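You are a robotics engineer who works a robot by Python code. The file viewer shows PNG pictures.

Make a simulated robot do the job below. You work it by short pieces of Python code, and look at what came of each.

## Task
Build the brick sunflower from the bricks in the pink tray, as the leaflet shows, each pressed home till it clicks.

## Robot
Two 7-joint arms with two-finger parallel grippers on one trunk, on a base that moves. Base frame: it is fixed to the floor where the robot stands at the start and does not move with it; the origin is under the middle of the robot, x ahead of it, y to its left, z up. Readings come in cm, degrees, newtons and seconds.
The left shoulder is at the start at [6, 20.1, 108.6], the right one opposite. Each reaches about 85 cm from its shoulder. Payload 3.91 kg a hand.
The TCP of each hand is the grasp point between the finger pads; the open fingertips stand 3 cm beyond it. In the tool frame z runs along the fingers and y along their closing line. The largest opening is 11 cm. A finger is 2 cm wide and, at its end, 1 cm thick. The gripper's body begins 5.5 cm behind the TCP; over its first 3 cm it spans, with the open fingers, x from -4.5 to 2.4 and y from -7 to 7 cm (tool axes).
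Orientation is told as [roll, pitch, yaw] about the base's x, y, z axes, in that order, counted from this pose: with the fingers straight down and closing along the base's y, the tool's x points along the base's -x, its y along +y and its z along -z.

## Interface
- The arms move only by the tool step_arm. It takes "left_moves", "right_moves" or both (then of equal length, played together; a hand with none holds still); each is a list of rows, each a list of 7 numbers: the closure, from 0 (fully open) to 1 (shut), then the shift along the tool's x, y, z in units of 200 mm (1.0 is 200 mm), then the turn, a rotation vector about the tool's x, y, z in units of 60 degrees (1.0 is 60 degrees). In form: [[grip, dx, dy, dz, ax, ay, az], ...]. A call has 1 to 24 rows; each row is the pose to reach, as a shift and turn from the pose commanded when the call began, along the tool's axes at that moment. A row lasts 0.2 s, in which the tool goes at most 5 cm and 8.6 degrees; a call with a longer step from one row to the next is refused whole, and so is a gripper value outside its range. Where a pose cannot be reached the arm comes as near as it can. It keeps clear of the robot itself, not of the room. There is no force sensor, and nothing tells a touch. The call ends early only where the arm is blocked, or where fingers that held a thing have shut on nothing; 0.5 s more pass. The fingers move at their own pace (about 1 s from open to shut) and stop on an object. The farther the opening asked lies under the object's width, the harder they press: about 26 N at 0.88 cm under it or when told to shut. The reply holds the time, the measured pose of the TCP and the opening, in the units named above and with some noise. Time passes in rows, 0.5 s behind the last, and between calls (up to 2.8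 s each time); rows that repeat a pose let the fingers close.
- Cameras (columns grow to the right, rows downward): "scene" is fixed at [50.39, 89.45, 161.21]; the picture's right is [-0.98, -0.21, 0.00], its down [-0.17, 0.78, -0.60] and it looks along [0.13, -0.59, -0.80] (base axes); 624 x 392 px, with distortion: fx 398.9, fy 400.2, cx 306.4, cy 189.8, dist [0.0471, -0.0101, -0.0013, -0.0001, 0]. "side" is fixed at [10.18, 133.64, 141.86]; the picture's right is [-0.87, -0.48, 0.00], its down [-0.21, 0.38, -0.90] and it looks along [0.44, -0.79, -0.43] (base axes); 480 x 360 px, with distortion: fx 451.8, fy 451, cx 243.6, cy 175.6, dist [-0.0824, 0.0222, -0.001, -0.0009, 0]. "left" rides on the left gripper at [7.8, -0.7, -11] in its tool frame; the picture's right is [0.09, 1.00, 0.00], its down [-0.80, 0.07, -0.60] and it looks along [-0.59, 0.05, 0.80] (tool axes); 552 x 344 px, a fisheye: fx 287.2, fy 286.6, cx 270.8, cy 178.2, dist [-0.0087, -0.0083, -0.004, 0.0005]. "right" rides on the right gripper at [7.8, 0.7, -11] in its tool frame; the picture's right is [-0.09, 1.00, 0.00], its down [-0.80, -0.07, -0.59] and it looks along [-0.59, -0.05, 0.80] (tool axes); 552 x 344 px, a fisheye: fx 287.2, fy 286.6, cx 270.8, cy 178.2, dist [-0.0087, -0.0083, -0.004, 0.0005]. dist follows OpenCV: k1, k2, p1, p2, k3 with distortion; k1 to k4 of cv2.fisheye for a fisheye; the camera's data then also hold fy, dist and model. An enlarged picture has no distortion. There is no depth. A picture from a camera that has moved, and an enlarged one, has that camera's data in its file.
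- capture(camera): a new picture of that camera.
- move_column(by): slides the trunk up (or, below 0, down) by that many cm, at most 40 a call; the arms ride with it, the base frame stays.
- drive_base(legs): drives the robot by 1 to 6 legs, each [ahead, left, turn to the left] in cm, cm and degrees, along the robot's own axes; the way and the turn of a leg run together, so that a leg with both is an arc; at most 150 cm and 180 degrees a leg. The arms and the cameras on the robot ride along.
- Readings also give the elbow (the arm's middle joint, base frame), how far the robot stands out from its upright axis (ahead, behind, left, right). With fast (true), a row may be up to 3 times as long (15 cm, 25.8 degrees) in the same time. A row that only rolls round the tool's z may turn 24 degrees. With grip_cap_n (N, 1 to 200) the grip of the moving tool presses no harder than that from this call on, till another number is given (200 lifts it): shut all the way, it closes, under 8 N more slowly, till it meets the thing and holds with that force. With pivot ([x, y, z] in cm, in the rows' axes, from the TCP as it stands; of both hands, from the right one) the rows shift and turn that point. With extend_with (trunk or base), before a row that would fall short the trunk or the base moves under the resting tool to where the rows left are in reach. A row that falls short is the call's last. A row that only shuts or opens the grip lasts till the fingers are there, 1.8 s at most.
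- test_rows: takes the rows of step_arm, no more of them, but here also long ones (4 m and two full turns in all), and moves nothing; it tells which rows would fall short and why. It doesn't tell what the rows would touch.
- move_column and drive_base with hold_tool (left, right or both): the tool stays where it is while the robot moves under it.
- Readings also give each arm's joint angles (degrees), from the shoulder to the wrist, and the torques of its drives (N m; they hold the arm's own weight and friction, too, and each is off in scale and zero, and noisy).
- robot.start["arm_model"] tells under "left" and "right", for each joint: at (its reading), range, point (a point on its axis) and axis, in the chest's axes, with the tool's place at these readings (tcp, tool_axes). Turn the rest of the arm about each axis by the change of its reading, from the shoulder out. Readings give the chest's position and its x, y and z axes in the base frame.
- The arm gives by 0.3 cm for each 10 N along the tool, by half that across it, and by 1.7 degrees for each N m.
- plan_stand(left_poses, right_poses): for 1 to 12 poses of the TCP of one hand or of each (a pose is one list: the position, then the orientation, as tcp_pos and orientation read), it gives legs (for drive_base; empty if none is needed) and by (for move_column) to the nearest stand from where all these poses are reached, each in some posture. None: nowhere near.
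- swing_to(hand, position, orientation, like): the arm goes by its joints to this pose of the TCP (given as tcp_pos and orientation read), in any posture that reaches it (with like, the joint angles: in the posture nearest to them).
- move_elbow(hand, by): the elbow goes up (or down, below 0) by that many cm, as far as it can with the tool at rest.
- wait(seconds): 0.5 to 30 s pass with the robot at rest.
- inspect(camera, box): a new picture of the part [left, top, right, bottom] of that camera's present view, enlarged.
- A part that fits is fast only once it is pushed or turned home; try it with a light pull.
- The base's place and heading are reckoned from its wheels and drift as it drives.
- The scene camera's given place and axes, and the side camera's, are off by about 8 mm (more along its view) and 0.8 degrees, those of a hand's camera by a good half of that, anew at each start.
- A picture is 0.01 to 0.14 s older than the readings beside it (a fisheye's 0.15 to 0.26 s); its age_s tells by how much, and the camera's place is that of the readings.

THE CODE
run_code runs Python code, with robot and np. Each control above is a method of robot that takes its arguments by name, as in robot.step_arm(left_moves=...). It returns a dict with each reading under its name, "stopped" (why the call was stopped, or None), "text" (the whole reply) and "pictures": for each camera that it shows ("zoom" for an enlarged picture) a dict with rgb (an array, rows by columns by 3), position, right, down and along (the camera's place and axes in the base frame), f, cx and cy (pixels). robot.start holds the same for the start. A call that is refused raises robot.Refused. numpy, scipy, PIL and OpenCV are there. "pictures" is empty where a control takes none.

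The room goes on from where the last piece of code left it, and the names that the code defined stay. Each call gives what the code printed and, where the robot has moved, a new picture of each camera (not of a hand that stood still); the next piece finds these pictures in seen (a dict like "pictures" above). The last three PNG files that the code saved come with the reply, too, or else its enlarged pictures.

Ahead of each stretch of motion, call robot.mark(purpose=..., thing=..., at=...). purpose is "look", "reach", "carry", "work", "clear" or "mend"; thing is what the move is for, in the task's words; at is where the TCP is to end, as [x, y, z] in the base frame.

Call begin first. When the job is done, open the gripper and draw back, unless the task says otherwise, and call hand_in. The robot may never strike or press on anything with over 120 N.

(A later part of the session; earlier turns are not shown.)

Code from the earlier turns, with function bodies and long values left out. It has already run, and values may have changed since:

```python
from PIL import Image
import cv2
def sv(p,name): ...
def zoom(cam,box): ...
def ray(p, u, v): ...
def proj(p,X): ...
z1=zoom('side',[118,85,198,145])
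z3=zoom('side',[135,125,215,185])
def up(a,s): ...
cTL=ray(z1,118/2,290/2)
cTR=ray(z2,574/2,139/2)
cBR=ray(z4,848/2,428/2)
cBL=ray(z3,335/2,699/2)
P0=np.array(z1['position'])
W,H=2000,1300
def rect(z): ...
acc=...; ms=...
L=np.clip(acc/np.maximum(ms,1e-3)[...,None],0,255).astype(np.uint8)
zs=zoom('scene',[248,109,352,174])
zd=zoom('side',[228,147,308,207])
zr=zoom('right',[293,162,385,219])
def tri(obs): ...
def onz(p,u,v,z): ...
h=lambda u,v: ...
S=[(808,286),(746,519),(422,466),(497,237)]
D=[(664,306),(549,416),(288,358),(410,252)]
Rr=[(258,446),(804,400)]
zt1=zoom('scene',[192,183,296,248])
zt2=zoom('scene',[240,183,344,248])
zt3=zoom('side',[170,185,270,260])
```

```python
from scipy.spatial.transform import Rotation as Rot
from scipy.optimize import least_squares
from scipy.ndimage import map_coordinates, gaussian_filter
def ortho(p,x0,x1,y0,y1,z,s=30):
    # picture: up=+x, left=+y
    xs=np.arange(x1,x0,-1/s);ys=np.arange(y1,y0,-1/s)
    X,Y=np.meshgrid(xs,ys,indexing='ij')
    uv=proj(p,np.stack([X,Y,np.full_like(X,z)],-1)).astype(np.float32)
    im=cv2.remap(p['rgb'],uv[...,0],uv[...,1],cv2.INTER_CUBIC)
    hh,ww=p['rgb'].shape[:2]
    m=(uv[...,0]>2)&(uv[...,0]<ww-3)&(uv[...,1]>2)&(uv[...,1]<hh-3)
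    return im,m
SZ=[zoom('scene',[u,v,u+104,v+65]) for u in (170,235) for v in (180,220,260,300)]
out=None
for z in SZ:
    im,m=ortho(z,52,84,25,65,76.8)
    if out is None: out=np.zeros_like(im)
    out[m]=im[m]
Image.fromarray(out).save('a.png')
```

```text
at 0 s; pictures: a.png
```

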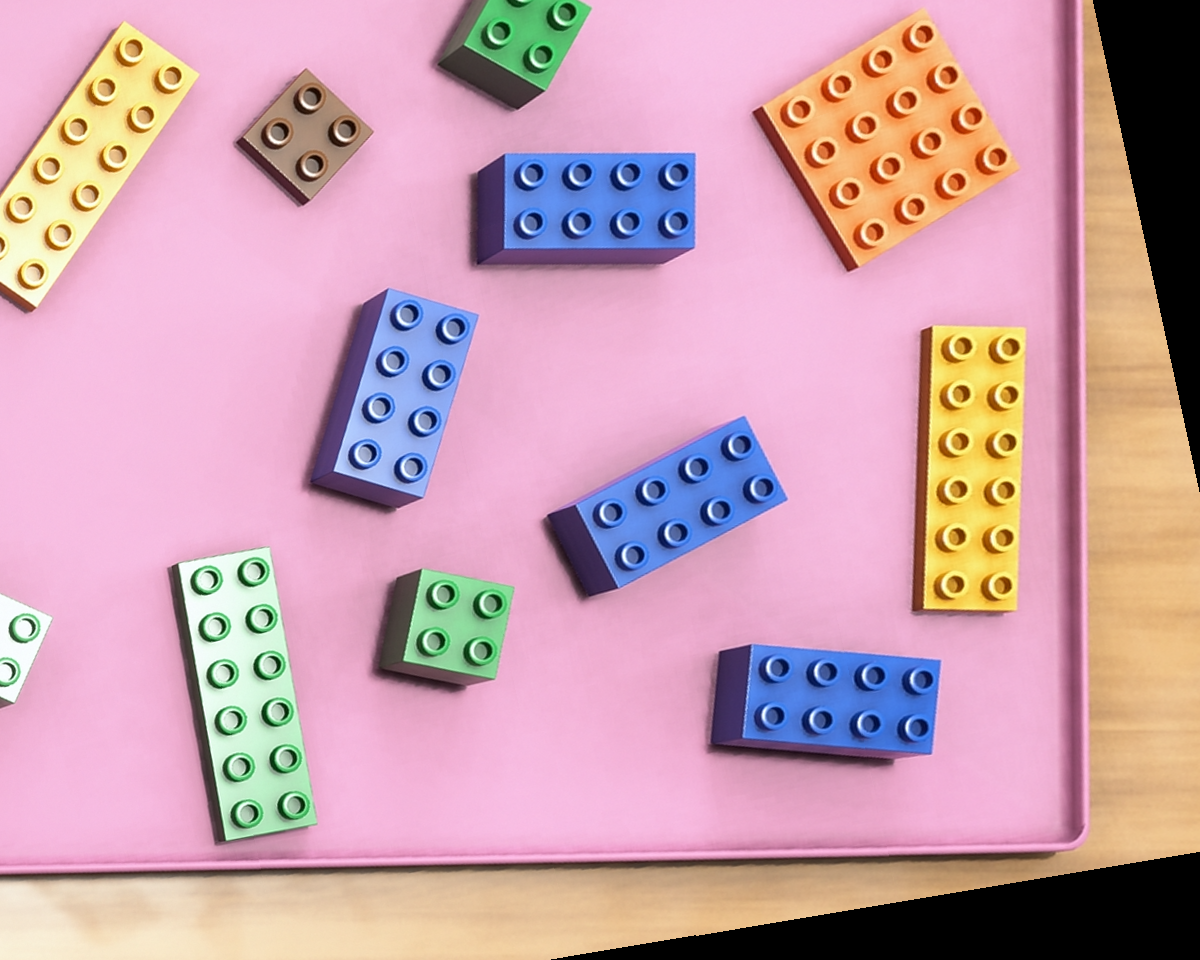

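```python
lib = r'''
import numpy as np, cv2, copy
from PIL import Image
from scipy.spatial.transform import Rotation as Rot
from scipy.optimize import least_squares
from scipy.ndimage import map_coordinates, gaussian_filter
G=dict(p=1.6,rin=0.29,rout=0.47,sh=0.38,hb=1.92,hp=0.64,gap=0.01)
def Rz(d): return Rot.from_euler('z',d,degrees=True).as_matrix()
def RV(v): return Rot.from_rotvec(np.radians(v)).as_matrix()
def hgt(b,g=None):
    g=g or G
    return g['hb'] if b['kind']=='b' else g['hp']
def studs(b,g=None):
    g=g or G
    nx,ny=b['n']
    return np.array([[(i-(nx-1)/2)*g['p'],(j-(ny-1)/2)*g['p']] for i in range(nx) for j in range(ny)])
def mpts(b,g=None):
    g=g or G
    nx,ny=b['n'];H=hgt(b,g);a=nx*g['p']/2-g['gap'];c=ny*g['p']/2-g['gap']
    P=[];T=[];K=[]
    th=np.arange(16)*np.pi/8+0.1;cs=np.stack([np.cos(th),np.sin(th),0*th],1);tn=np.stack([-np.sin(th),np.cos(th),0*th],1)
    S=studs(b,g);S3=np.c_[S,np.full(len(S),H+g['sh'])]
    for k,r in ((0,g['rin']),(1,g['rout'])):
        P.append((S3[:,None]+r*cs[None]).reshape(-1,3));T.append(np.tile(tn,(len(S),1)));K+= [k]*(16*len(S))
    for k,z in ((2,H),(4,0)):
        for s in (-1,1):
            t=(np.arange(nx*8)+.5)/(nx*8)*2-1
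            P.append(np.stack([t*a,s*c+0*t,z+0*t],1));T.append(np.tile([1.,0,0],(len(t),1)));K+=[k]*len(t)
            t=(np.arange(ny*8)+.5)/(ny*8)*2-1
            P.append(np.stack([s*a+0*t,t*c,z+0*t],1));T.append(np.tile([0,1.,0],(len(t),1)));K+=[k]*len(t)
    m=8 if b['kind']=='b' else 2
    t=(np.arange(m)+1)/(m+1)
    for s in (-1,1):
        for s2 in (-1,1):
            P.append(np.stack([s*a+0*t,s2*c+0*t,t*H],1));T.append(np.tile([0,0,1.],(m,1)));K+=[3]*m
    return np.concatenate(P),np.concatenate(T),np.array(K)
def hitbox(O,D,lo,hi):
    with np.errstate(divide='ignore',invalid='ignore'):
        t1=(lo-O)/D;t2=(hi-O)/D
    tn=np.minimum(t1,t2).max(1);tf=np.maximum(t1,t2).min(1)
    return (tf>np.maximum(tn,0))&(tn<1)
def occl(X,C,bs,boxes=()):
    oc=np.zeros(len(X),bool)
    for b in bs:
        O=(X-b['pos'])@b['R'];D=(C-X)@b['R'];nx,ny=b['n'];H=hgt(b);e=0.012
        a=nx*G['p']/2-G['gap']-e;c=ny*G['p']/2-G['gap']-e
        near=hitbox(O,D,np.array([-a,-c,e]),np.array([a,c,H+G['sh']+.1]))
        if not near.any(): continue
        oc|=hitbox(O,D,np.array([-a,-c,e]),np.array([a,c,H-e]))
        S=studs(b)
        for z in (H+0.02,H+G['sh']/2,H+G['sh']-0.02):
            t=(z-O[:,2])/D[:,2];Q=O[:,:2]+t[:,None]*D[:,:2]
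            d=np.linalg.norm(Q[:,None]-S[None],axis=2).min(1)
            oc|=(t>0)&(d<G['rout']+0.06)
    for (pos,R,lo,hi) in boxes:
        oc|=hitbox((X-pos)@R,(C-X)@R,np.array(lo),np.array(hi))
    return oc
def camR(p):
    M=np.stack([p['right'],p['down'],p['along']],1);u,s,vt=np.linalg.svd(M);return u@vt
def cam(p,c):
    # c: shift (cam axes, cm), rotation (cam axes, deg)
    R=camR(p);return np.array(p['position'])+R@c[:3],R@RV(c[3:6])
def prj(p,CR,X):
    Y=(X-CR[0])@CR[1]
    return np.stack([p['cx']+p['f']*Y[...,0]/Y[...,2],p['cy']+p['f']*Y[...,1]/Y[...,2]],-1)
def vispts(p,CR,b,bs,boxes=(),kinds=(0,1,2,3),mg=8):
    P,T,K=mpts(b);X=b['pos']+P@b['R'].T
    uv=prj(p,CR,X);hh,ww=p['rgb'].shape[:2]
    ok=np.isin(K,kinds)&(uv[:,0]>mg)&(uv[:,0]<ww-mg)&(uv[:,1]>mg)&(uv[:,1]<hh-mg)&(((X-CR[0])@CR[1])[:,2]>1)
    if 'mask' in p:
        ii=np.where(ok)[0];ok[ii]=p['mask'][uv[ii,1].astype(int),uv[ii,0].astype(int)]
    idx=np.where(ok)[0]
    if len(idx): idx=idx[~occl(X[idx],CR[0],bs,boxes)]
    t=prj(p,CR,X[idx]+0.01*T[idx]@b['R'].T)-uv[idx];t/=np.linalg.norm(t,axis=1)[:,None]+1e-12
    return idx,uv[idx],np.stack([-t[:,1],t[:,0]],1),K[idx]
def grads(p):
    if '_g' not in p:
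        a=p['rgb'].astype(np.float32)
        p['_g']=(gaussian_filter(a,(0.9,0.9,0),order=(0,1,0)),gaussian_filter(a,(0.9,0.9,0),order=(1,0,0)))
    return p['_g']
def gmag(p,Q,n):
    gx,gy=grads(p);Q=Q.astype(np.float32)
    a=cv2.remap(gx,Q[...,0],Q[...,1],cv2.INTER_CUBIC);b=cv2.remap(gy,Q[...,0],Q[...,1],cv2.INTER_CUBIC)
    return np.linalg.norm(a*n[:,None,0,None]+b*n[:,None,1,None],axis=2)
def shift(p,uv,n,rad,step=1.):
    if len(uv)>400:
        k=np.linspace(0,len(uv)-1,400).astype(int);uv=uv[k];n=n[k]
    s=np.arange(-rad,rad+.1,step);S=np.stack(np.meshgrid(s,s),-1).reshape(-1,2)
    sc=np.sqrt(gmag(p,uv[:,None]+S[None],n)).mean(0)
    return S[sc.argmax()],sc.max()/np.median(sc)
def edges(p,uv,n,rad):
    s=np.arange(-rad,rad+.01,0.5)
    m=gmag(p,uv[:,None]+s[None,:,None]*n[:,None],n)
    pk=np.zeros_like(m,bool);pk[:,1:-1]=(m[:,1:-1]>=m[:,:-2])&(m[:,1:-1]>m[:,2:])
    sc=m*pk*np.exp(-0.5*(s/(0.8*rad))**2);j=np.clip(sc.argmax(1),1,len(s)-2);i=np.arange(len(uv))
    a,b,c=m[i,j-1],m[i,j],m[i,j+1]
    d=s[j]+0.25*np.clip((a-c)/np.minimum(a-2*b+c,-1e-6),-1,1)
    return uv+d[:,None]*n,(sc.max(1)>3.0)
def draw(p,CR,bs,boxes=(),s=2,kinds=(0,1,2,3,4),only=None):
    im=cv2.resize(p['rgb'],None,fx=s,fy=s,interpolation=cv2.INTER_CUBIC)
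    for b in (only or bs):
        idx,uv,n,K=vispts(p,CR,b,bs,boxes,kinds,2)
        for q in uv: cv2.circle(im,(int(((q[0]+.5)*s-.5)*8),int(((q[1]+.5)*s-.5)*8)),8,(255,0,0),-1,cv2.LINE_AA,3)
    return im
'''
open('lib.py','w').write(lib); exec(lib)
init={'B1':((4,2),'b',[(774,668),(919,680),(770,716),(915,728)]),
'B2':((4,2),'b',[(609,513),(738,446),(631,555),(760,488)]),
'B3':((4,2),'b',[(530,174),(675,174),(530,222),(675,222)]),
'B4':((4,2),'b',[(365,453),(406,314),(411,467),(453,328)]),
'G1':((2,2),'b',[(433,641),(442,594),(480,651),(489,604)]),
'G2':((2,2),'b',[(497,33),(520,-10),(540,55),(563,12)]),
'G3':((2,2),'b',[(3,671),(23,627),(-41,651),(-21,607)]),
'GP':((6,2),'p',[(246,814),(206,580),(293,805),(254,571)]),
'Y1':((6,2),'p',[(951,585),(959,347),(998,586),(1007,347)]),
'Y2':((6,2),'p',[(-8,246),(131,50),(33,274),(171,77)]),
'OR':((4,4),'p',[(871,234),(797,109),(994,159),(920,35)]),
'BR':((2,2),'p',[(276,132),(310,96),(311,165),(345,130)])}
Bk={}
Cs=np.array(zs['position']);ztray=74.9
for k,(n,kind,q) in init.items():
    b=dict(n=n,kind=kind,name=k)
    X=np.array([[84-r/30,65-c/30,76.8] for c,r in q]);zt=ztray+hgt(b)+G['sh']
    X=Cs+(X-Cs)*(zt-Cs[2])/(76.8-Cs[2]);d=X[1]-X[0]+X[3]-X[2]
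    b['yaw']=np.degrees(np.arctan2(d[1],d[0]));b['R']=Rz(b['yaw']);b['pos']=np.r_[X.mean(0)[:2],ztray];Bk[k]=b
X=np.array([onz(zs,*h(*s),75.7) for s in S]);d=X[3]-X[0]+X[2]-X[1]
Bk['BASE']=dict(n=(6,6),kind='p',name='BASE',yaw=np.degrees(np.arctan2(d[1],d[0])),pos=np.r_[X.mean(0)[:2],75.7-1.02]);Bk['BASE']['R']=Rz(Bk['BASE']['yaw'])
CC={k:np.zeros(6) for k in ('scene','side','left','right')}
RAW={k:robot.start['pictures'][k] for k in CC}
def rawproj(p,CR,X):
    Y=np.atleast_2d((X-CR[0])@CR[1]);Km=np.array([[p['f'],0,p['cx']],[0,p['fy'],p['cy']],[0,0,1]])
    if len(p['dist'])==4: uv,_=cv2.fisheye.projectPoints(Y[None].astype(float),np.zeros(3),np.zeros(3),Km,np.array(p['dist'],float))
    else: uv,_=cv2.projectPoints(Y.astype(float),np.zeros(3),np.zeros(3),Km,np.array(p['dist'],float))
    return uv.reshape(-1,2)
def zoomat(c,X,k=6):
    p=RAW[c];u,v=rawproj(p,cam(p,CC[c]),np.array(X,float))[0];hh,ww=p['rgb'].shape[:2]
    w=ww/k/2;h_=hh/k/2;u=np.clip(u,w,ww-w);v=np.clip(v,h_,hh-h_)
    z=zoom(c,[u-w,v-h_,u+w,v+h_]);z['cam']=c;return z
OBS=[]
for k,b in Bk.items():
    for c in ('scene','side'):
        z=zoomat(c,b['pos']+[0,0,1]);CR=cam(z,CC[c])
        idx,uv,n,K=vispts(z,CR,b,list(Bk.values()))
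        s,q=shift(z,uv,n,8 if c=='scene' else 30)
        print(k,c,len(idx),s,round(q,2))
        OBS.append(dict(p=z,b=k,s=s))
zl=zoom('left',[195,130,375,240]);zl['cam']='left';print({k:v for k,v in zl.items() if k!='rgb'})
Image.fromarray(draw(zl,cam(zl,CC['left']),list(Bk.values()))).save('a.png')
```

```text
B1 scene 376 [ 0. -3.] 1.85
B1 side 354 [ 11. -15.] 2.49
B2 scene 376 [ 0. -3.] 1.95
B2 side 366 [  9. -13.] 2.9
B3 scene 376 [ 0. -3.] 1.91
B3 side 356 [  6. -11.] 2.53
B4 scene 376 [ 0. -2.] 1.85
B4 side 356 [  9. -11.] 2.69
G1 scene 216 [ 0. -3.] 1.86
G1 side 200 [ 11. -13.] 3.03
G2 scene 216 [ 0. -3.] 1.9
G2 side 206 [ 5. -9.] 2.7
G3 scene 216 [1. 0.] 1.67
G3 side 208 [ 15. -11.] 3.34
GP scene 518 [ 0. -2.] 1.57
GP side 494 [ 13. -12.] 2.29
Y1 scene 518 [ 0. -2.] 1.78
Y1 side 482 [  7. -13.] 1.93
Y2 scene 518 [-1. -2.] 1.68
Y2 side 508 [ 7. -8.] 2.33
OR scene 639 [ 0. -2.] 1.79
OR side 626 [  4. -11.] 2.08
BR scene 198 [ 0. -2.] 1.87
BR side 188 [ 6. -8.] 2.78
BASE scene 1332 [0. 0.] 1.82
BASE side 1303 [  4. -11.] 1.76
{'position': array([ 28.37,  39.19, 120.15]), 'right': array([-0.0867,  0.9962, -0.0015]), 'down': array([0.8024, 0.0707, 0.5926]), 'along': array([ 0.5905,  0.0501, -0.8054]), 'f': 834.1, 'cx': 229.2, 'cy': 254.2, 'age_s': 0.199, 'cam': 'left'}
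at 0 s; pictures: a.png
```

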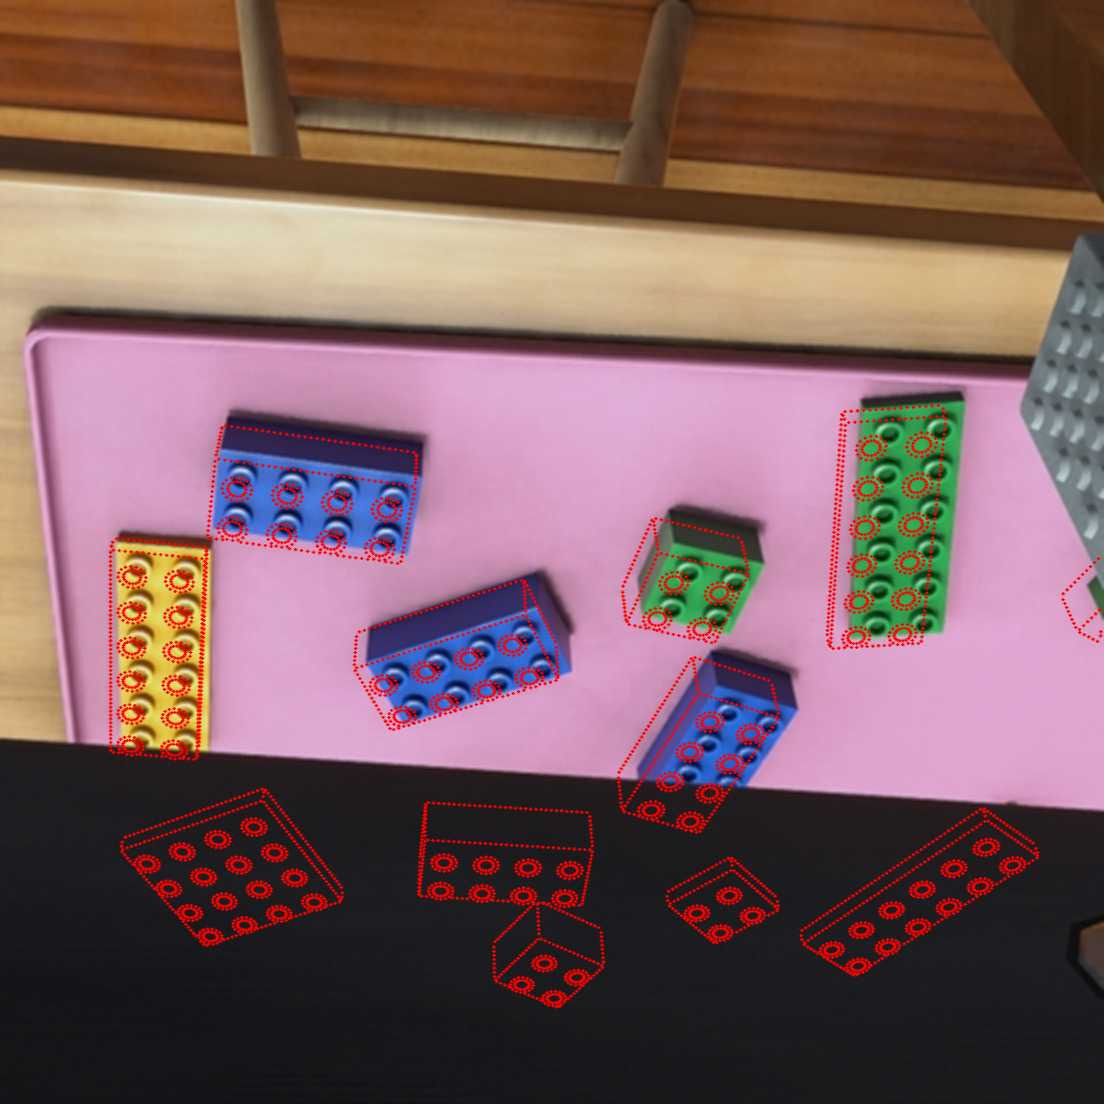

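```python
for i in range(3):
    r=robot.capture(camera='left');print(r['text'],[ (k,v) for k,v in r.items() if k not in('pictures','text')]);print({k:v for k,v in r['pictures']['left'].items() if k in('position','right','along')})
print({k:v for k,v in robot.start['pictures']['left'].items() if k!='rgb'})
print(robot.start['left_tcp_pos'],robot.start['left_orientation'])
r=robot.test_rows(left_moves=[[0,0,0,0,0,0,0]]);print(r)
a=zoom('left',[60,100,200,240]);b=zoom('left',[340,110,480,250]);c=zoom('scene',[400,150,504,215])
Image.fromarray(np.hstack([a['rgb'],b['rgb']])).save('a.png');Image.fromarray(up(c['rgb'],2)).save('b.png')
d=zoom('side',[305,85,395,152]);Image.fromarray(up(d['rgb'],2)).save('c.png')
```

```text
taken [('stopped', None), ('taken', '')]
{'position': array([ 28.37,  39.19, 120.15]), 'right': array([-0.0867,  0.9962, -0.0015]), 'along': array([ 0.5905,  0.0501, -0.8054])}
taken [('stopped', None), ('taken', '')]
{'position': array([ 28.37,  39.19, 120.15]), 'right': array([-0.0867,  0.9962, -0.0015]), 'along': array([ 0.5905,  0.0501, -0.8054])}
taken [('stopped', None), ('taken', '')]
{'position': array([ 28.37,  39.19, 120.15]), 'right': array([-0.0867,  0.9962, -0.0015]), 'along': array([ 0.5905,  0.0501, -0.8054])}
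{'position': array([ 28.37,  39.19, 120.15]), 'right': array([-0.0867,  0.9962, -0.0015]), 'down': array([0.8024, 0.0707, 0.5926]), 'along': array([ 0.5905,  0.0501, -0.8054]), 'f': 287.2, 'cx': 270.8, 'cy': 178.2, 'fy': 286.6, 'dist': array([-0.0087, -0.0083, -0.004 ,  0.0005]), 'model': 'fisheye', 'age_s': 0.199}
[36.02, 39.93, 109.3] [-0.2, 0.1, 0.1]
{'stopped': None, 'text': 'every row is in reach', 'every row is in reach': '', 'pictures': {}}
at 0 s; pictures: scene, side, a.png, b.png, c.png
```

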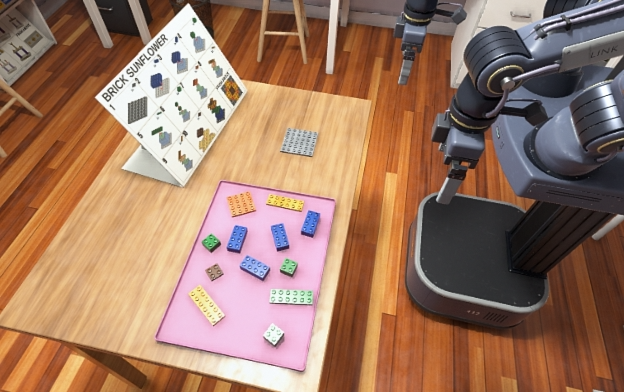

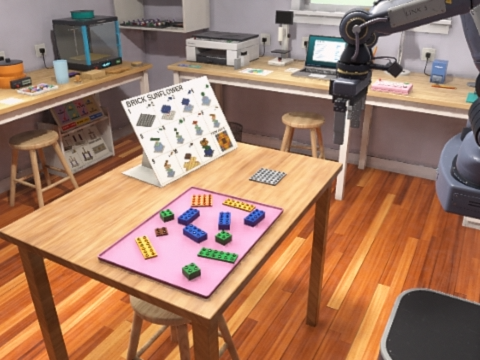

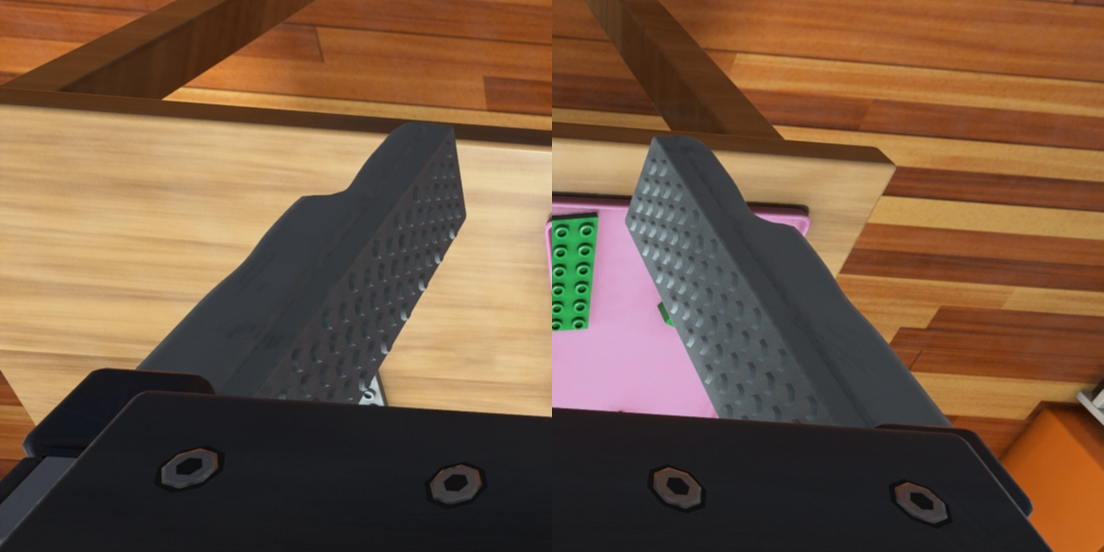

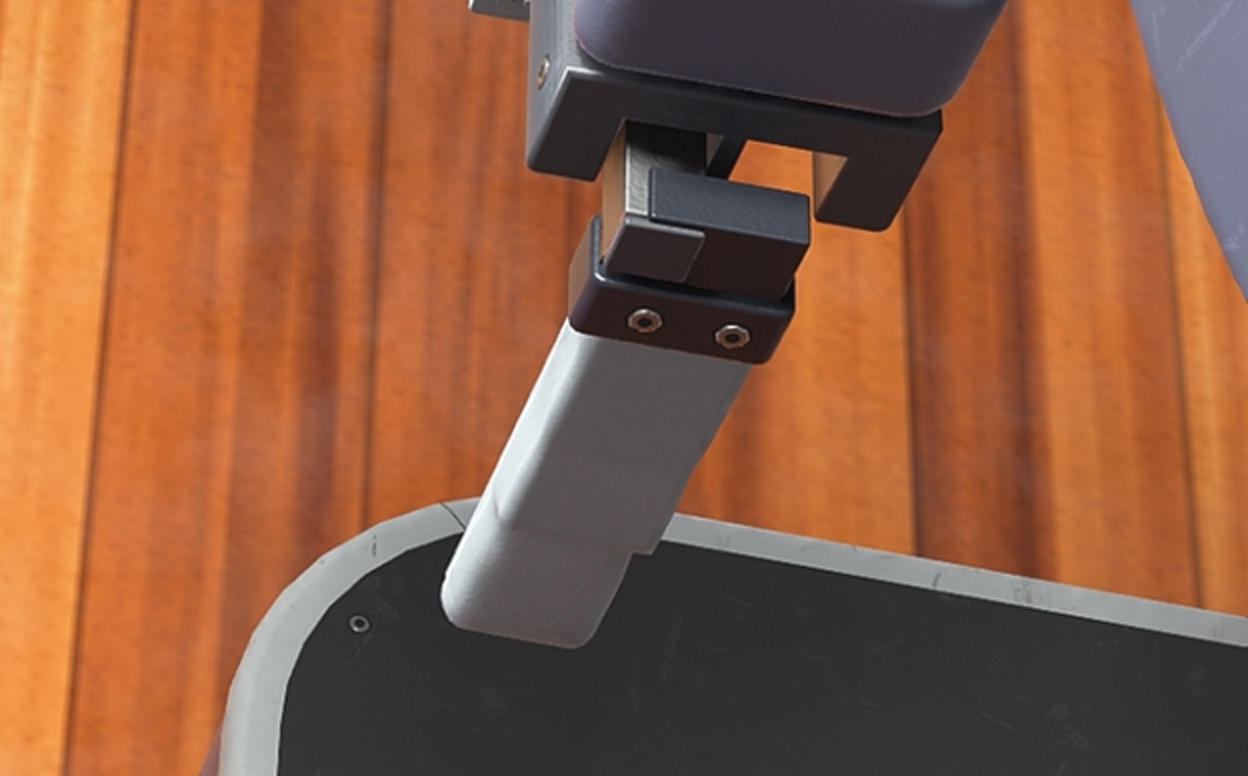

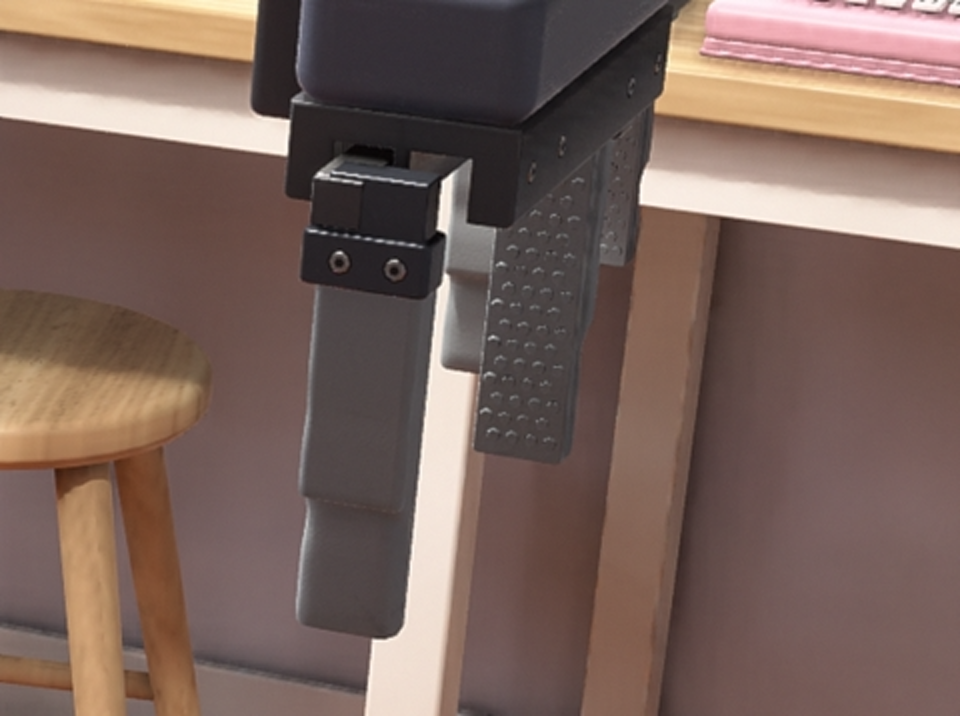

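```python
R0=np.diag([-1.,1,-1])
def oriR(o): return Rot.from_euler('xyz',o,degrees=True).as_matrix()@R0
def Rori(R): return Rot.from_matrix(R@R0.T).as_euler('xyz',degrees=True)
for hd in ('left','right'):
    R=oriR(robot.start[hd+'_orientation']);p=RAW[hd]
    print(R.T@(p['position']-robot.start[hd+'_tcp_pos']),'\n',(R.T@camR(p)).T)
def mount(sg,tilt=36.53):
    s,c=np.sin(np.radians(tilt)),np.cos(np.radians(tilt))
    M=Rz(-5*sg)@np.array([[0,1,0],[-c,0,-s],[-s,0,c]]).T
    return Rz(-5*sg)@np.array([7.8,0,-11.0]),M
MT={'left':mount(1),'right':mount(-1)}
def toolof(p):
    t,M=MT[p['cam']];R=camR(p)@M.T;return np.array(p['position'])-R@t,R
for hd in ('left','right'):
    RAW[hd]['cam']=hd;t,R=toolof(RAW[hd]);print(t,Rori(R))
a['cam']=b['cam']='left'
TIPS=[(a,(453,126),(1,-5.5,3)),(a,(466,215),(-1,-5.5,3)),(b,(102,137),(1,5.5,3)),(b,(74,218),(-1,5.5,3))]
for p,uv,X in TIPS:
    t,R=toolof(p);d=R.T@ray(p,*uv);C=MT['left'][0];print(C+d*(3-C[2])/d[2])
AM=robot.start['arm_model']
def fk(hd,q,full=False):
    m=AM[hd];R=np.eye(3);t=np.zeros(3);pts=[];ax=[]
    for i in range(7):
        a_=np.array(m['axis'][i]);a_/=np.linalg.norm(a_);p_=np.array(m['point'][i])
        pts.append(R@p_+t);ax.append(R@a_)
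        Ri=RV(a_*(q[i]-m['at'][i]));t=t+R@(p_-Ri@p_);R=R@Ri
    TA=np.array(m['tool_axes']).T
    return (R@np.array(m['tcp'])+t,R@TA,np.array(pts),np.array(ax)) if full else (R@np.array(m['tcp'])+t,R@TA)
def fkw(hd,r):
    t,R=fk(hd,r[hd+'_joint angles']);A=np.array(r['chest axes']).T
    return np.array(r['chest position'])+A@t,A@R
for hd in ('left','right'):
    t,R=fkw(hd,robot.start);print(t,Rori(R))
ta=zoom('left',[140,105,197,162]);tb=zoom('left',[345,120,402,177]);ta['cam']=tb['cam']='left'
Image.fromarray(up(np.hstack([ta['rgb'],tb['rgb']]),1.5)).save('a.png');print(ta['rgb'].shape,ta['f'],tb['f'])
```

```text
[  7.67020505  -0.76446958 -10.83402699] 
 [[ 0.0849277   0.99638548 -0.00180569]
 [-0.80145451  0.06723565 -0.59426428]
 [-0.59199489  0.05191668  0.80426781]]
[  7.82797055   0.67363001 -10.95635431] 
 [[-8.96216288e-02  9.95975820e-01 -3.60282646e-04]
 [-8.01244081e-01 -7.23137938e-02 -5.93951713e-01]
 [-5.91587598e-01 -5.29422456e-02  8.04500611e-01]]
[ 36.10642226  39.84617686 109.1247017 ] [-0.10323573  0.17803296 -0.02826923]
[ 44.52332087   0.35998393 101.7339705 ] [ 0.02834014  0.18990935 -0.04180198]
[ 1.15575885 -5.73503607  3.        ]
[-0.76862283 -5.73395025  3.        ]
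[1.09622646 5.71620542 3.        ]
[-0.76822681  5.7121881   3.        ]
[ 35.81476351  39.80526342 109.42278177] [-0.04360076  0.01584629  0.10208115]
[ 44.42945515   0.22208462 101.88726661] [ 0.03114107 -0.03712061 -0.02498805]
(552, 552, 3) 2059.2 2059.2
at 0 s; pictures: a.png
```

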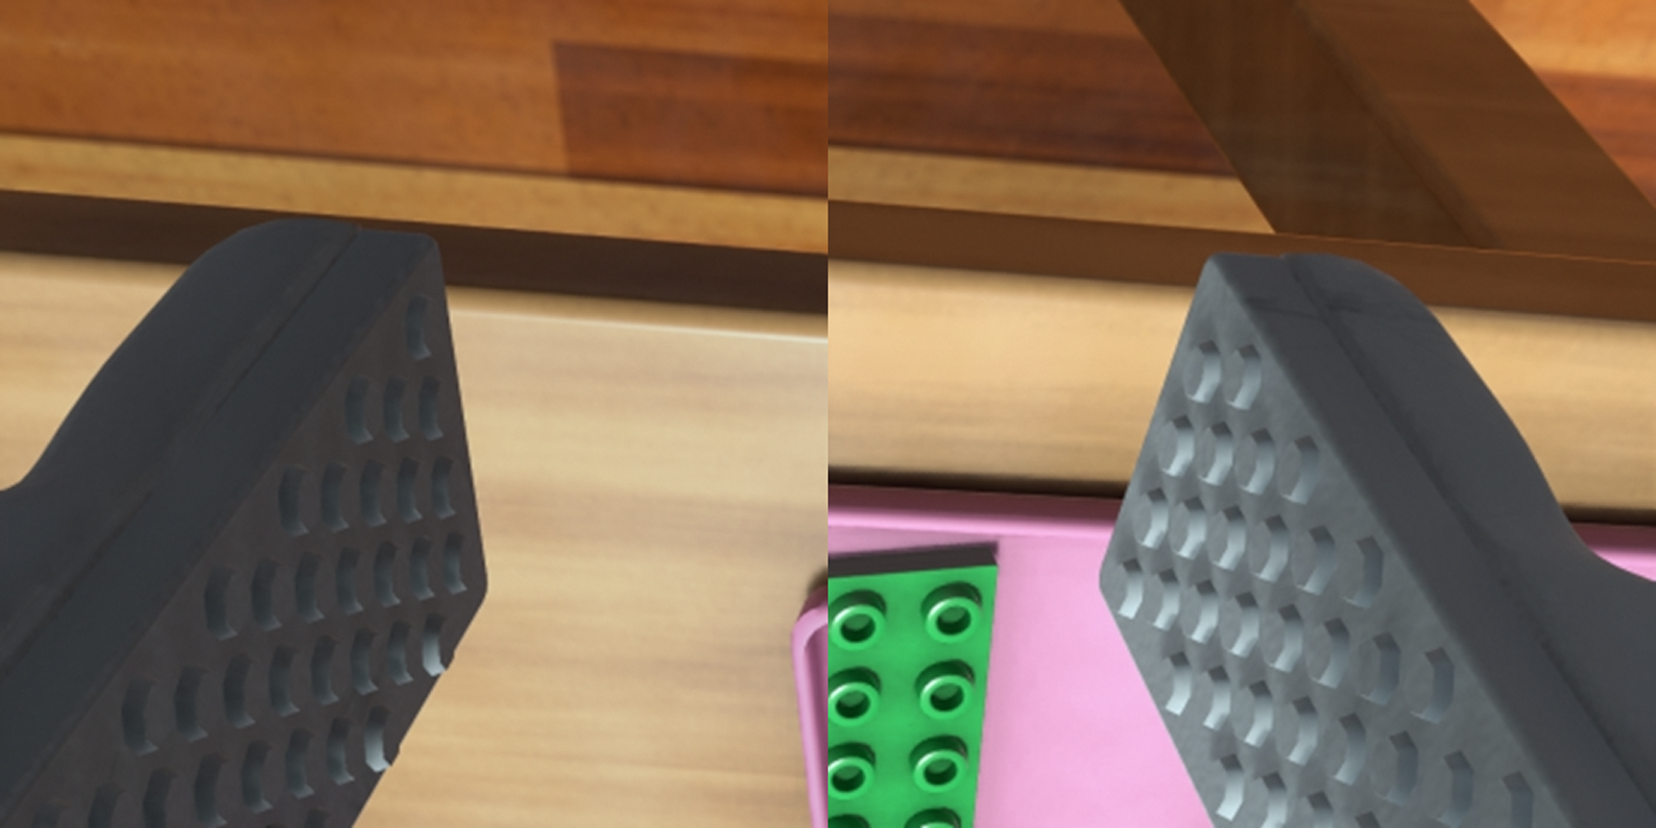

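```python
def gboxes(t,R,gap,m=0.12):
    g=gap/2
    return [(t,R,[-1-m,g-m,-6],[1+m,g+1.1+m,3+m]),(t,R,[-1-m,-g-1.1-m,-6],[1+m,-g+m,3+m]),
            (t,R,[-1.1-m,g-m,-6],[1.1+m,g+1.6+m,1+m]),(t,R,[-1.1-m,-g-1.6-m,-6],[1.1+m,-g+m,1+m]),
            (t,R,[-1.4-m,g-m,-7],[1.4+m,g+1.7+m,-3.3]),(t,R,[-1.4-m,-g-1.7-m,-7],[1.4+m,-g+m,-3.3]),
            (t,R,[-2.6,-5.3,-8.5],[2.6,5.3,-4.2])]
def gboxes_far(t,R,gap):
    return gboxes(t,R,gap,0.2)+[(t,R,[-5,-5.5,-25],[3.5,5.5,-6]),(t,R,[2,-4,-16],[11,4,-8.5])]
def addhand(c,names,rad=25,gap=11,k=6):
    out=[]
    for nm in names:
        b=Bk[nm];z=zoomat(c,b['pos']+[0,0,1],k);CR=cam(z,CC[c]);bx=gboxes(*toolof(z),gap,0.3)
        idx,uv,n,K=vispts(z,CR,b,list(Bk.values()),bx)
        if len(idx)<60: print(nm,'hidden');continue
        s,q=shift(z,uv,n,rad);print(nm,c,len(idx),s,round(q,2))
        out.append(dict(p=z,b=nm,s=s,bx=bx))
    return out
OBS+=addhand('left',['B1','B2','Y1','G1','GP','B4'])
OBS+=addhand('right',['BASE','B1','B2','G1'],35)
import time
def measure(o,CR,bk,rad,kinds=(0,1,2,3)):
    b=bk[o['b']];idx,uv,n,K=vispts(o['p'],CR,b,list(bk.values()),o.get('bx',()),kinds)
    if o.get('s') is not None: uv=uv+o['s'];o['s']=None
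    if len(idx)==0: o['m']=(idx,uv,n);return
    q,ok=edges(o['p'],uv,n,rad);o['m']=(idx[ok],q[ok],n[ok])
names=list(Bk);cams=['scene','side','left','right'];gk=['rin','rout','sh','hb','hp','gap']
def unpack(x):
    cc={c:x[6*i:6*i+6] for i,c in enumerate(cams)};g=dict(G);g.update(dict(zip(gk,x[26:32])))
    bk={}
    for i,k in enumerate(names):
        v=x[32+3*i:35+3*i];bk[k]=dict(Bk[k],pos=np.array([v[0],v[1],x[24] if k=='BASE' else x[25]]),yaw=v[2],R=Rz(v[2]))
    return cc,g,bk
sig={'scene':[.5,.5,.9,.5,.5,.5],'side':[.5,.5,.9,.5,.5,.5],'left':[.25,.25,.45,.3,.3,.3],'right':[.25,.25,.45,.3,.3,.3]}
TIPS=[(ta,((438+.5)/1.5-.5,(235+.5)/1.5-.5),(1,-5.57,3)),(ta,((489+.5)/1.5-.5,(592+.5)/1.5-.5),(-1,-5.57,3)),(tb,((1208+.5)/1.5-552.5,(254+.5)/1.5-.5),(1,5.57,3)),(tb,((1097+.5)/1.5-552.5,(584+.5)/1.5-.5),(-1,5.57,3))]
def tipres(c):
    out=[]
    for i in (0,2):
        e=0
        for p,uv,X in TIPS[i:i+2]:
            t,R=toolof(p);X=np.array(X)*[0.95,1,1];e=e+(prj(p,cam(p,c),t+R@X)-uv)/2
        out+=list(e/6)
    return np.array(out)
def res(x):
    cc,g,bk=unpack(x);out=[];MP={k:bk[k]['pos']+mpts(bk[k],g)[0]@bk[k]['R'].T for k in bk}
    for o in OBS:
        idx,q,n=o['m'];e=((prj(o['p'],cam(o['p'],cc[o['p']['cam']]),MP[o['b']][idx])-q)*n).sum(1)
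        o['e']=e;out.append(0.5*e/(1+(e/0.8)**2)**.35)
    for c in cams: out.append(cc[c]/sig[c])
    out.append(tipres(cc['left']))
    return np.concatenate(out)
x=np.r_[np.zeros(24),74.68,74.9,[G[k] for k in gk],np.concatenate([[*Bk[k]['pos'][:2],Bk[k]['yaw']] for k in names])]
t0=time.time()
for it in range(3):
    cc,g,bk=unpack(x);G.update(g)
    for o in OBS: measure(o,cam(o['p'],cc[o['p']['cam']]),bk,2.5,(0,1,2,3,4) if it else (0,1,2,3))
    x=least_squares(res,x,max_nfev=12,x_scale='jac').x
    print(time.time()-t0,np.round(x[24:32],3))
cc,g,bk=unpack(x);G.update(g);res(x)
for c in cams: print(c,np.round(cc[c],2))
print([(o['b'],o['p']['cam'],round(float(np.median(abs(o['e']))),2)) for o in OBS]);print(tipres(cc['left']))
for k in bk: print(k,np.round(bk[k]['pos'],2),round(bk[k]['yaw'],2))
```

```text
B1 left 197 [ 6. -9.] 2.52
B2 hidden
Y1 hidden
G1 hidden
GP left 300 [ 19. -12.] 2.43
B4 hidden
BASE hidden
B1 right 368 [11. -9.] 2.71
B2 right 360 [13. -9.] 2.95
G1 right 207 [14. -9.] 2.7
2.216217041015625 [7.4604e+01 7.5081e+01 2.8900e-01 4.5600e-01 4.1600e-01 2.0170e+00
 7.3300e-01 2.5000e-02]
6.028724670410156 [7.4809e+01 7.5252e+01 2.8800e-01 4.5600e-01 4.2100e-01 1.9040e+00
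 6.2400e-01 2.8000e-02]
10.164397239685059 [7.4787e+01 7.5235e+01 2.8800e-01 4.5700e-01 4.2200e-01 1.8920e+00
 6.1400e-01 2.9000e-02]
scene [-0.4  -0.2  -0.55 -0.2   0.41 -0.98]
side [-0.18  0.39  0.34 -0.11  0.04  0.08]
left [ 0.05  0.07  0.46 -0.   -0.14 -0.11]
right [ 0.1   0.05 -0.14 -0.25  0.06 -0.1 ]
[('B1', 'scene', 0.18), ('B1', 'side', 0.24), ('B2', 'scene', 0.28), ('B2', 'side', 0.3), ('B3', 'scene', 0.22), ('B3', 'side', 0.23), ('B4', 'scene', 0.21), ('B4', 'side', 0.2), ('G1', 'scene', 0.25), ('G1', 'side', 0.18), ('G2', 'scene', 0.18), ('G2', 'side', 0.22), ('G3', 'scene', 0.37), ('G3', 'side', 0.16), ('GP', 'scene', 0.38), ('GP', 'side', 0.2), ('Y1', 'scene', 0.12), ('Y1', 'side', 0.29), ('Y2', 'scene', 0.25), ('Y2', 'side', 0.21), ('OR', 'scene', 0.15), ('OR', 'side', 0.37), ('BR', 'scene', 0.25), ('BR', 'side', 0.31), ('BASE', 'scene', 0.13), ('BASE', 'side', 0.38), ('B1', 'left', 0.15), ('GP', 'left', 0.22), ('B1', 'right', 0.87), ('B2', 'right', 0.56), ('G1', 'right', 1.07)]
[ 0.22412439  0.30061103 -0.10420861 -0.15735124]
B1 [60.17 37.25 75.24] -94.39
B2 [66.68 42.71 75.24] -61.76
B3 [76.64 45.62 75.24] -89.26
B4 [70.22 51.94 75.24] -15.9
G1 [62.58 50.07 75.24] -10.65
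G2 [82.39 48.11 75.24] -28.64
G3 [61.86 65.65 75.24] -23.66
GP [60.33 56.57 75.24] 10.67
Y1 [68.14 32.12 75.24] -0.66
Y2 [78.1  62.51 75.24] -34.37
OR [79.24 35.16 75.24] 32.02
BR [79.18 54.82 75.24] -42.25
BASE [69.62  9.61 74.79] 1.28
at 0 s; pictures: 075_zoom.png, 076_zoom.png, 077_zoom.png
```

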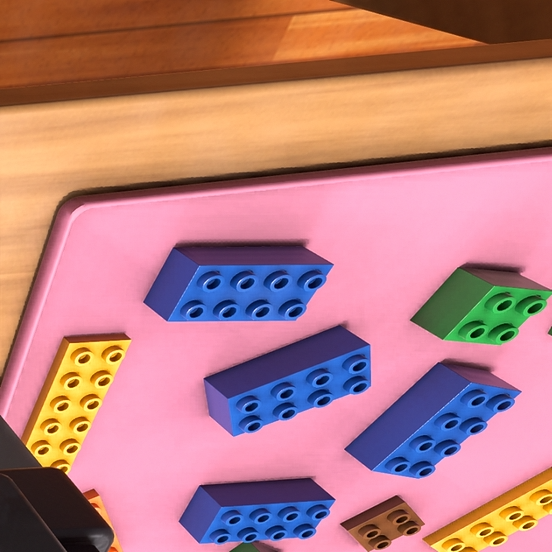

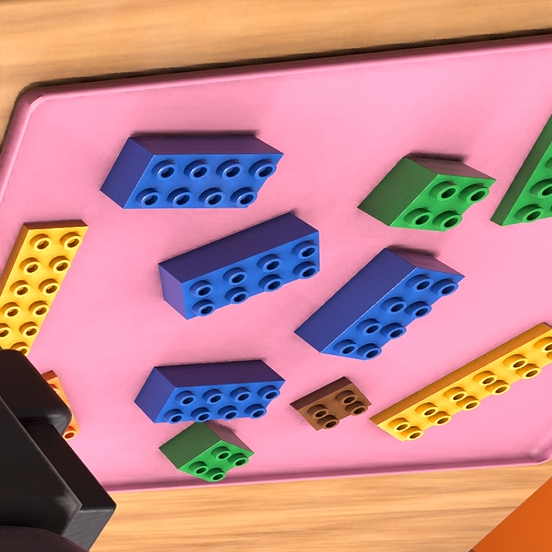

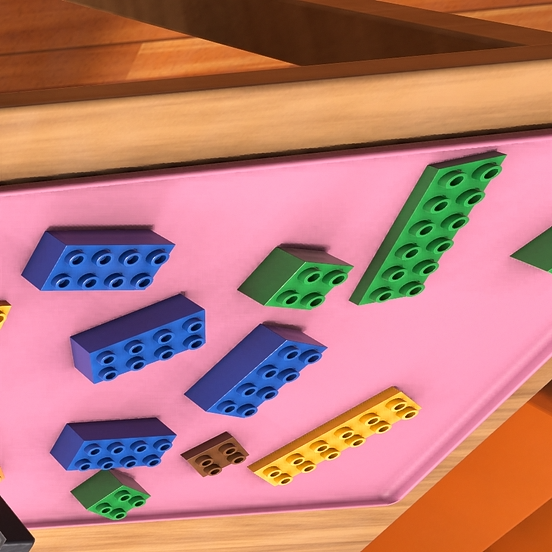

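```python
def gboxes(t,R,gap,m=0.12):
    g=gap/2
    return [(t,R,[-1-m,g-m,-6],[1+m,g+1.1+m,3+m]),(t,R,[-1-m,-g-1.1-m,-6],[1+m,-g+m,3+m]),
            (t,R,[-1.1-m,g-m,-6],[1.1+m,g+1.6+m,1+m]),(t,R,[-1.1-m,-g-1.6-m,-6],[1.1+m,-g+m,1+m]),
            (t,R,[-1.4-m,g-m,-7],[1.4+m,g+1.7+m,-3.6]),(t,R,[-1.4-m,-g-1.7-m,-7],[1.4+m,-g+m,-3.6]),
            (t,R,[-2.3,-5.3,-8.5],[2.3,5.3,-4.7])]
Bk=bk;CC=cc
OBS=[o for o in OBS if o['p']['cam']!='right' or o['b']=='B1']
OBS+=addhand('left',['B2','Y1','G1'],10)+addhand('right',['BASE'],25)
for it in range(3):
    cc,g,bk=unpack(x);G.update(g)
    for o in OBS: measure(o,cam(o['p'],cc[o['p']['cam']]),bk,2.5,(0,1,2,3,4) if it else (0,1,2,3))
    x=least_squares(res,x,max_nfev=25,x_scale='jac').x
    print(np.round(x[24:32],3))
cc,g,bk=unpack(x);G.update(g);res(x);Bk=bk;CC=cc
for c in cams: print(c,np.round(cc[c],2))
print([(o['b'],o['p']['cam'],round(float(np.median(abs(o['e']))),2)) for o in OBS[24:]]);print(tipres(cc['left']))
for k in bk: print(k,np.round(bk[k]['pos'],2),round(bk[k]['yaw'],2))
def rawray(c,u,v,p=None):
    p=p or RAW[c];Km=np.array([[p['f'],0,p['cx']],[0,p['fy'],p['cy']],[0,0,1]]);q=np.array([[[u,v]]],float)
    n=(cv2.fisheye.undistortPoints(q,Km,np.array(p['dist'],float)) if len(p['dist'])==4 else cv2.undistortPoints(q,Km,np.array(p['dist'],float))).ravel()
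    C,R=cam(p,CC[c]);return C,R@np.r_[n,1]
def rawz(c,u,v,z,p=None):
    C,d=rawray(c,u,v,p);return np.round(C+d*(z-C[2])/d[2],1)
print('table corners',rawz('scene',371,100,74.8),rawz('side',210,320,74.8),rawz('side',342,164,74.8))
print('leg feet',rawz('side',313,324,0),rawz('left',157,54,0),rawz('left',339,62,0),rawz('right',250,40,0))
print('stool feet',rawz('left',237,90,0),rawz('left',305,95,0),rawz('right',343,74,0),rawz('right',411,74,0))
for zz in (20,25,30): print('base',zz,rawz('scene',420,200,zz),rawz('scene',407,285,zz),rawz('scene',470,320,zz),rawz('scene',470,197,zz),rawz('side',398,297,zz))
print('leaflet',rawz('scene',183,187,74.8),rawz('scene',247,92,74.8))
poses=[[60.2,37.3,78.5,0,0,-4],[76.6,45.6,78.5,0,0,0],[61.9,65.7,78.5,0,0,66],[82.4,48.1,78.5,0,0,61],[78.1,62.5,78.3,0,0,56],[68.1,32.1,78.3,0,0,89],[69.6,9.6,79,0,0,1],[69.6,9.6,80,0,0,91],[69.6,9.6,95,0,0,91],[69.6,9.6,95,0,0,1]]
print(robot.plan_stand(left_poses=poses)['text'])
Image.fromarray(up(zoom('side',[60,130,480,360])['rgb'],2)).save('a.png');Image.fromarray(up(zoom('scene',[324,0,624,392])['rgb'],2)).save('b.png')
```

```text
B2 hidden
Y1 left 165 [ 1. -1.] 2.1
G1 left 212 [ 0. -1.] 2.14
BASE right 474 [18. -6.] 2.67
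[ 7.8627e+01  7.9049e+01  2.8800e-01  4.5700e-01  4.2100e-01 -1.9070e+00
 -3.1740e+00  2.8000e-02]
[ 7.86160000e+01  7.90410000e+01  1.55298239e+07 -1.40393269e+08
  3.96135640e+07 -1.89800000e+00 -3.16900000e+00  3.50000000e-02]
[ 7.86390000e+01  7.90660000e+01 -2.12331410e+10 -6.99318017e+10
  7.88840695e+10 -1.89600000e+00 -3.16700000e+00  3.70000000e-02]
scene [-0.04 -0.25 -0.31 -0.3   0.27 -0.75]
side [-0.17  0.43  0.59 -0.12  0.05  0.21]
left [ 0.    0.07  0.48  0.03  0.01 -0.03]
right [-0.16  0.13 -0.59 -0.2  -0.01 -0.15]
[('BASE', 'scene', 0.21), ('BASE', 'side', 0.12), ('B1', 'left', 0.36), ('GP', 'left', 0.21), ('B1', 'right', 0.18), ('Y1', 'left', 0.12), ('G1', 'left', 0.12), ('BASE', 'right', 0.13)]
[-0.08216313  0.39098151 -0.03660789 -0.26767956]
B1 [60.09 37.39 79.07] -94.39
B2 [66.59 42.8  79.07] -61.95
B3 [76.53 45.65 79.07] -89.53
B4 [70.13 51.98 79.07] -16.04
G1 [62.5  50.14 79.07] -10.81
G2 [82.26 48.13 79.07] -29.04
G3 [61.81 65.66 79.07] -23.68
GP [60.28 56.63 79.07] 10.45
Y1 [68.01 32.26 79.07] -0.79
Y2 [78.04 62.5  79.07] -34.4
OR [79.1  35.26 79.07] 31.73
BR [79.11 54.87 79.07] -42.35
BASE [69.44  9.89 78.64] 1.18
table corners [ 51.2 -13.8  74.8] [50.4 75.6 74.8] [ 50.9 -13.   74.8]
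leg feet [54.9 -8.5  0. ] [54.2 -8.2  0. ] [52.9 70.2  0. ] [53.3 -8.8  0. ]
stool feet [70.1 27.9  0. ] [69.9 57.7  0. ] [69.8 27.5  0. ] [69.4 58.6  0. ]
base 20 [ 22.7 -19.4  20. ] [25.4 21.1 20. ] [ 2.8 29.2 20. ] [  1.7 -26.   20. ] [ 23.8 -18.4  20. ]
base 25 [ 23.7 -15.6  25. ] [26.3 23.5 25. ] [ 4.5 31.3 25. ] [  3.4 -21.9  25. ] [ 23.2 -12.1  25. ]
base 30 [ 24.7 -11.8  30. ] [27.2 26.  30. ] [ 6.2 33.4 30. ] [  5.1 -17.8  30. ] [22.7 -5.8 30. ]
leaflet [96.3 33.  74.8] [91.4 -8.2 74.8]
legs: [[22.5, 15.0, 0.0], [0.0, 0.0, -30.0]]
by: 0.0
at 0 s; pictures: scene, side, a.png, b.png
```

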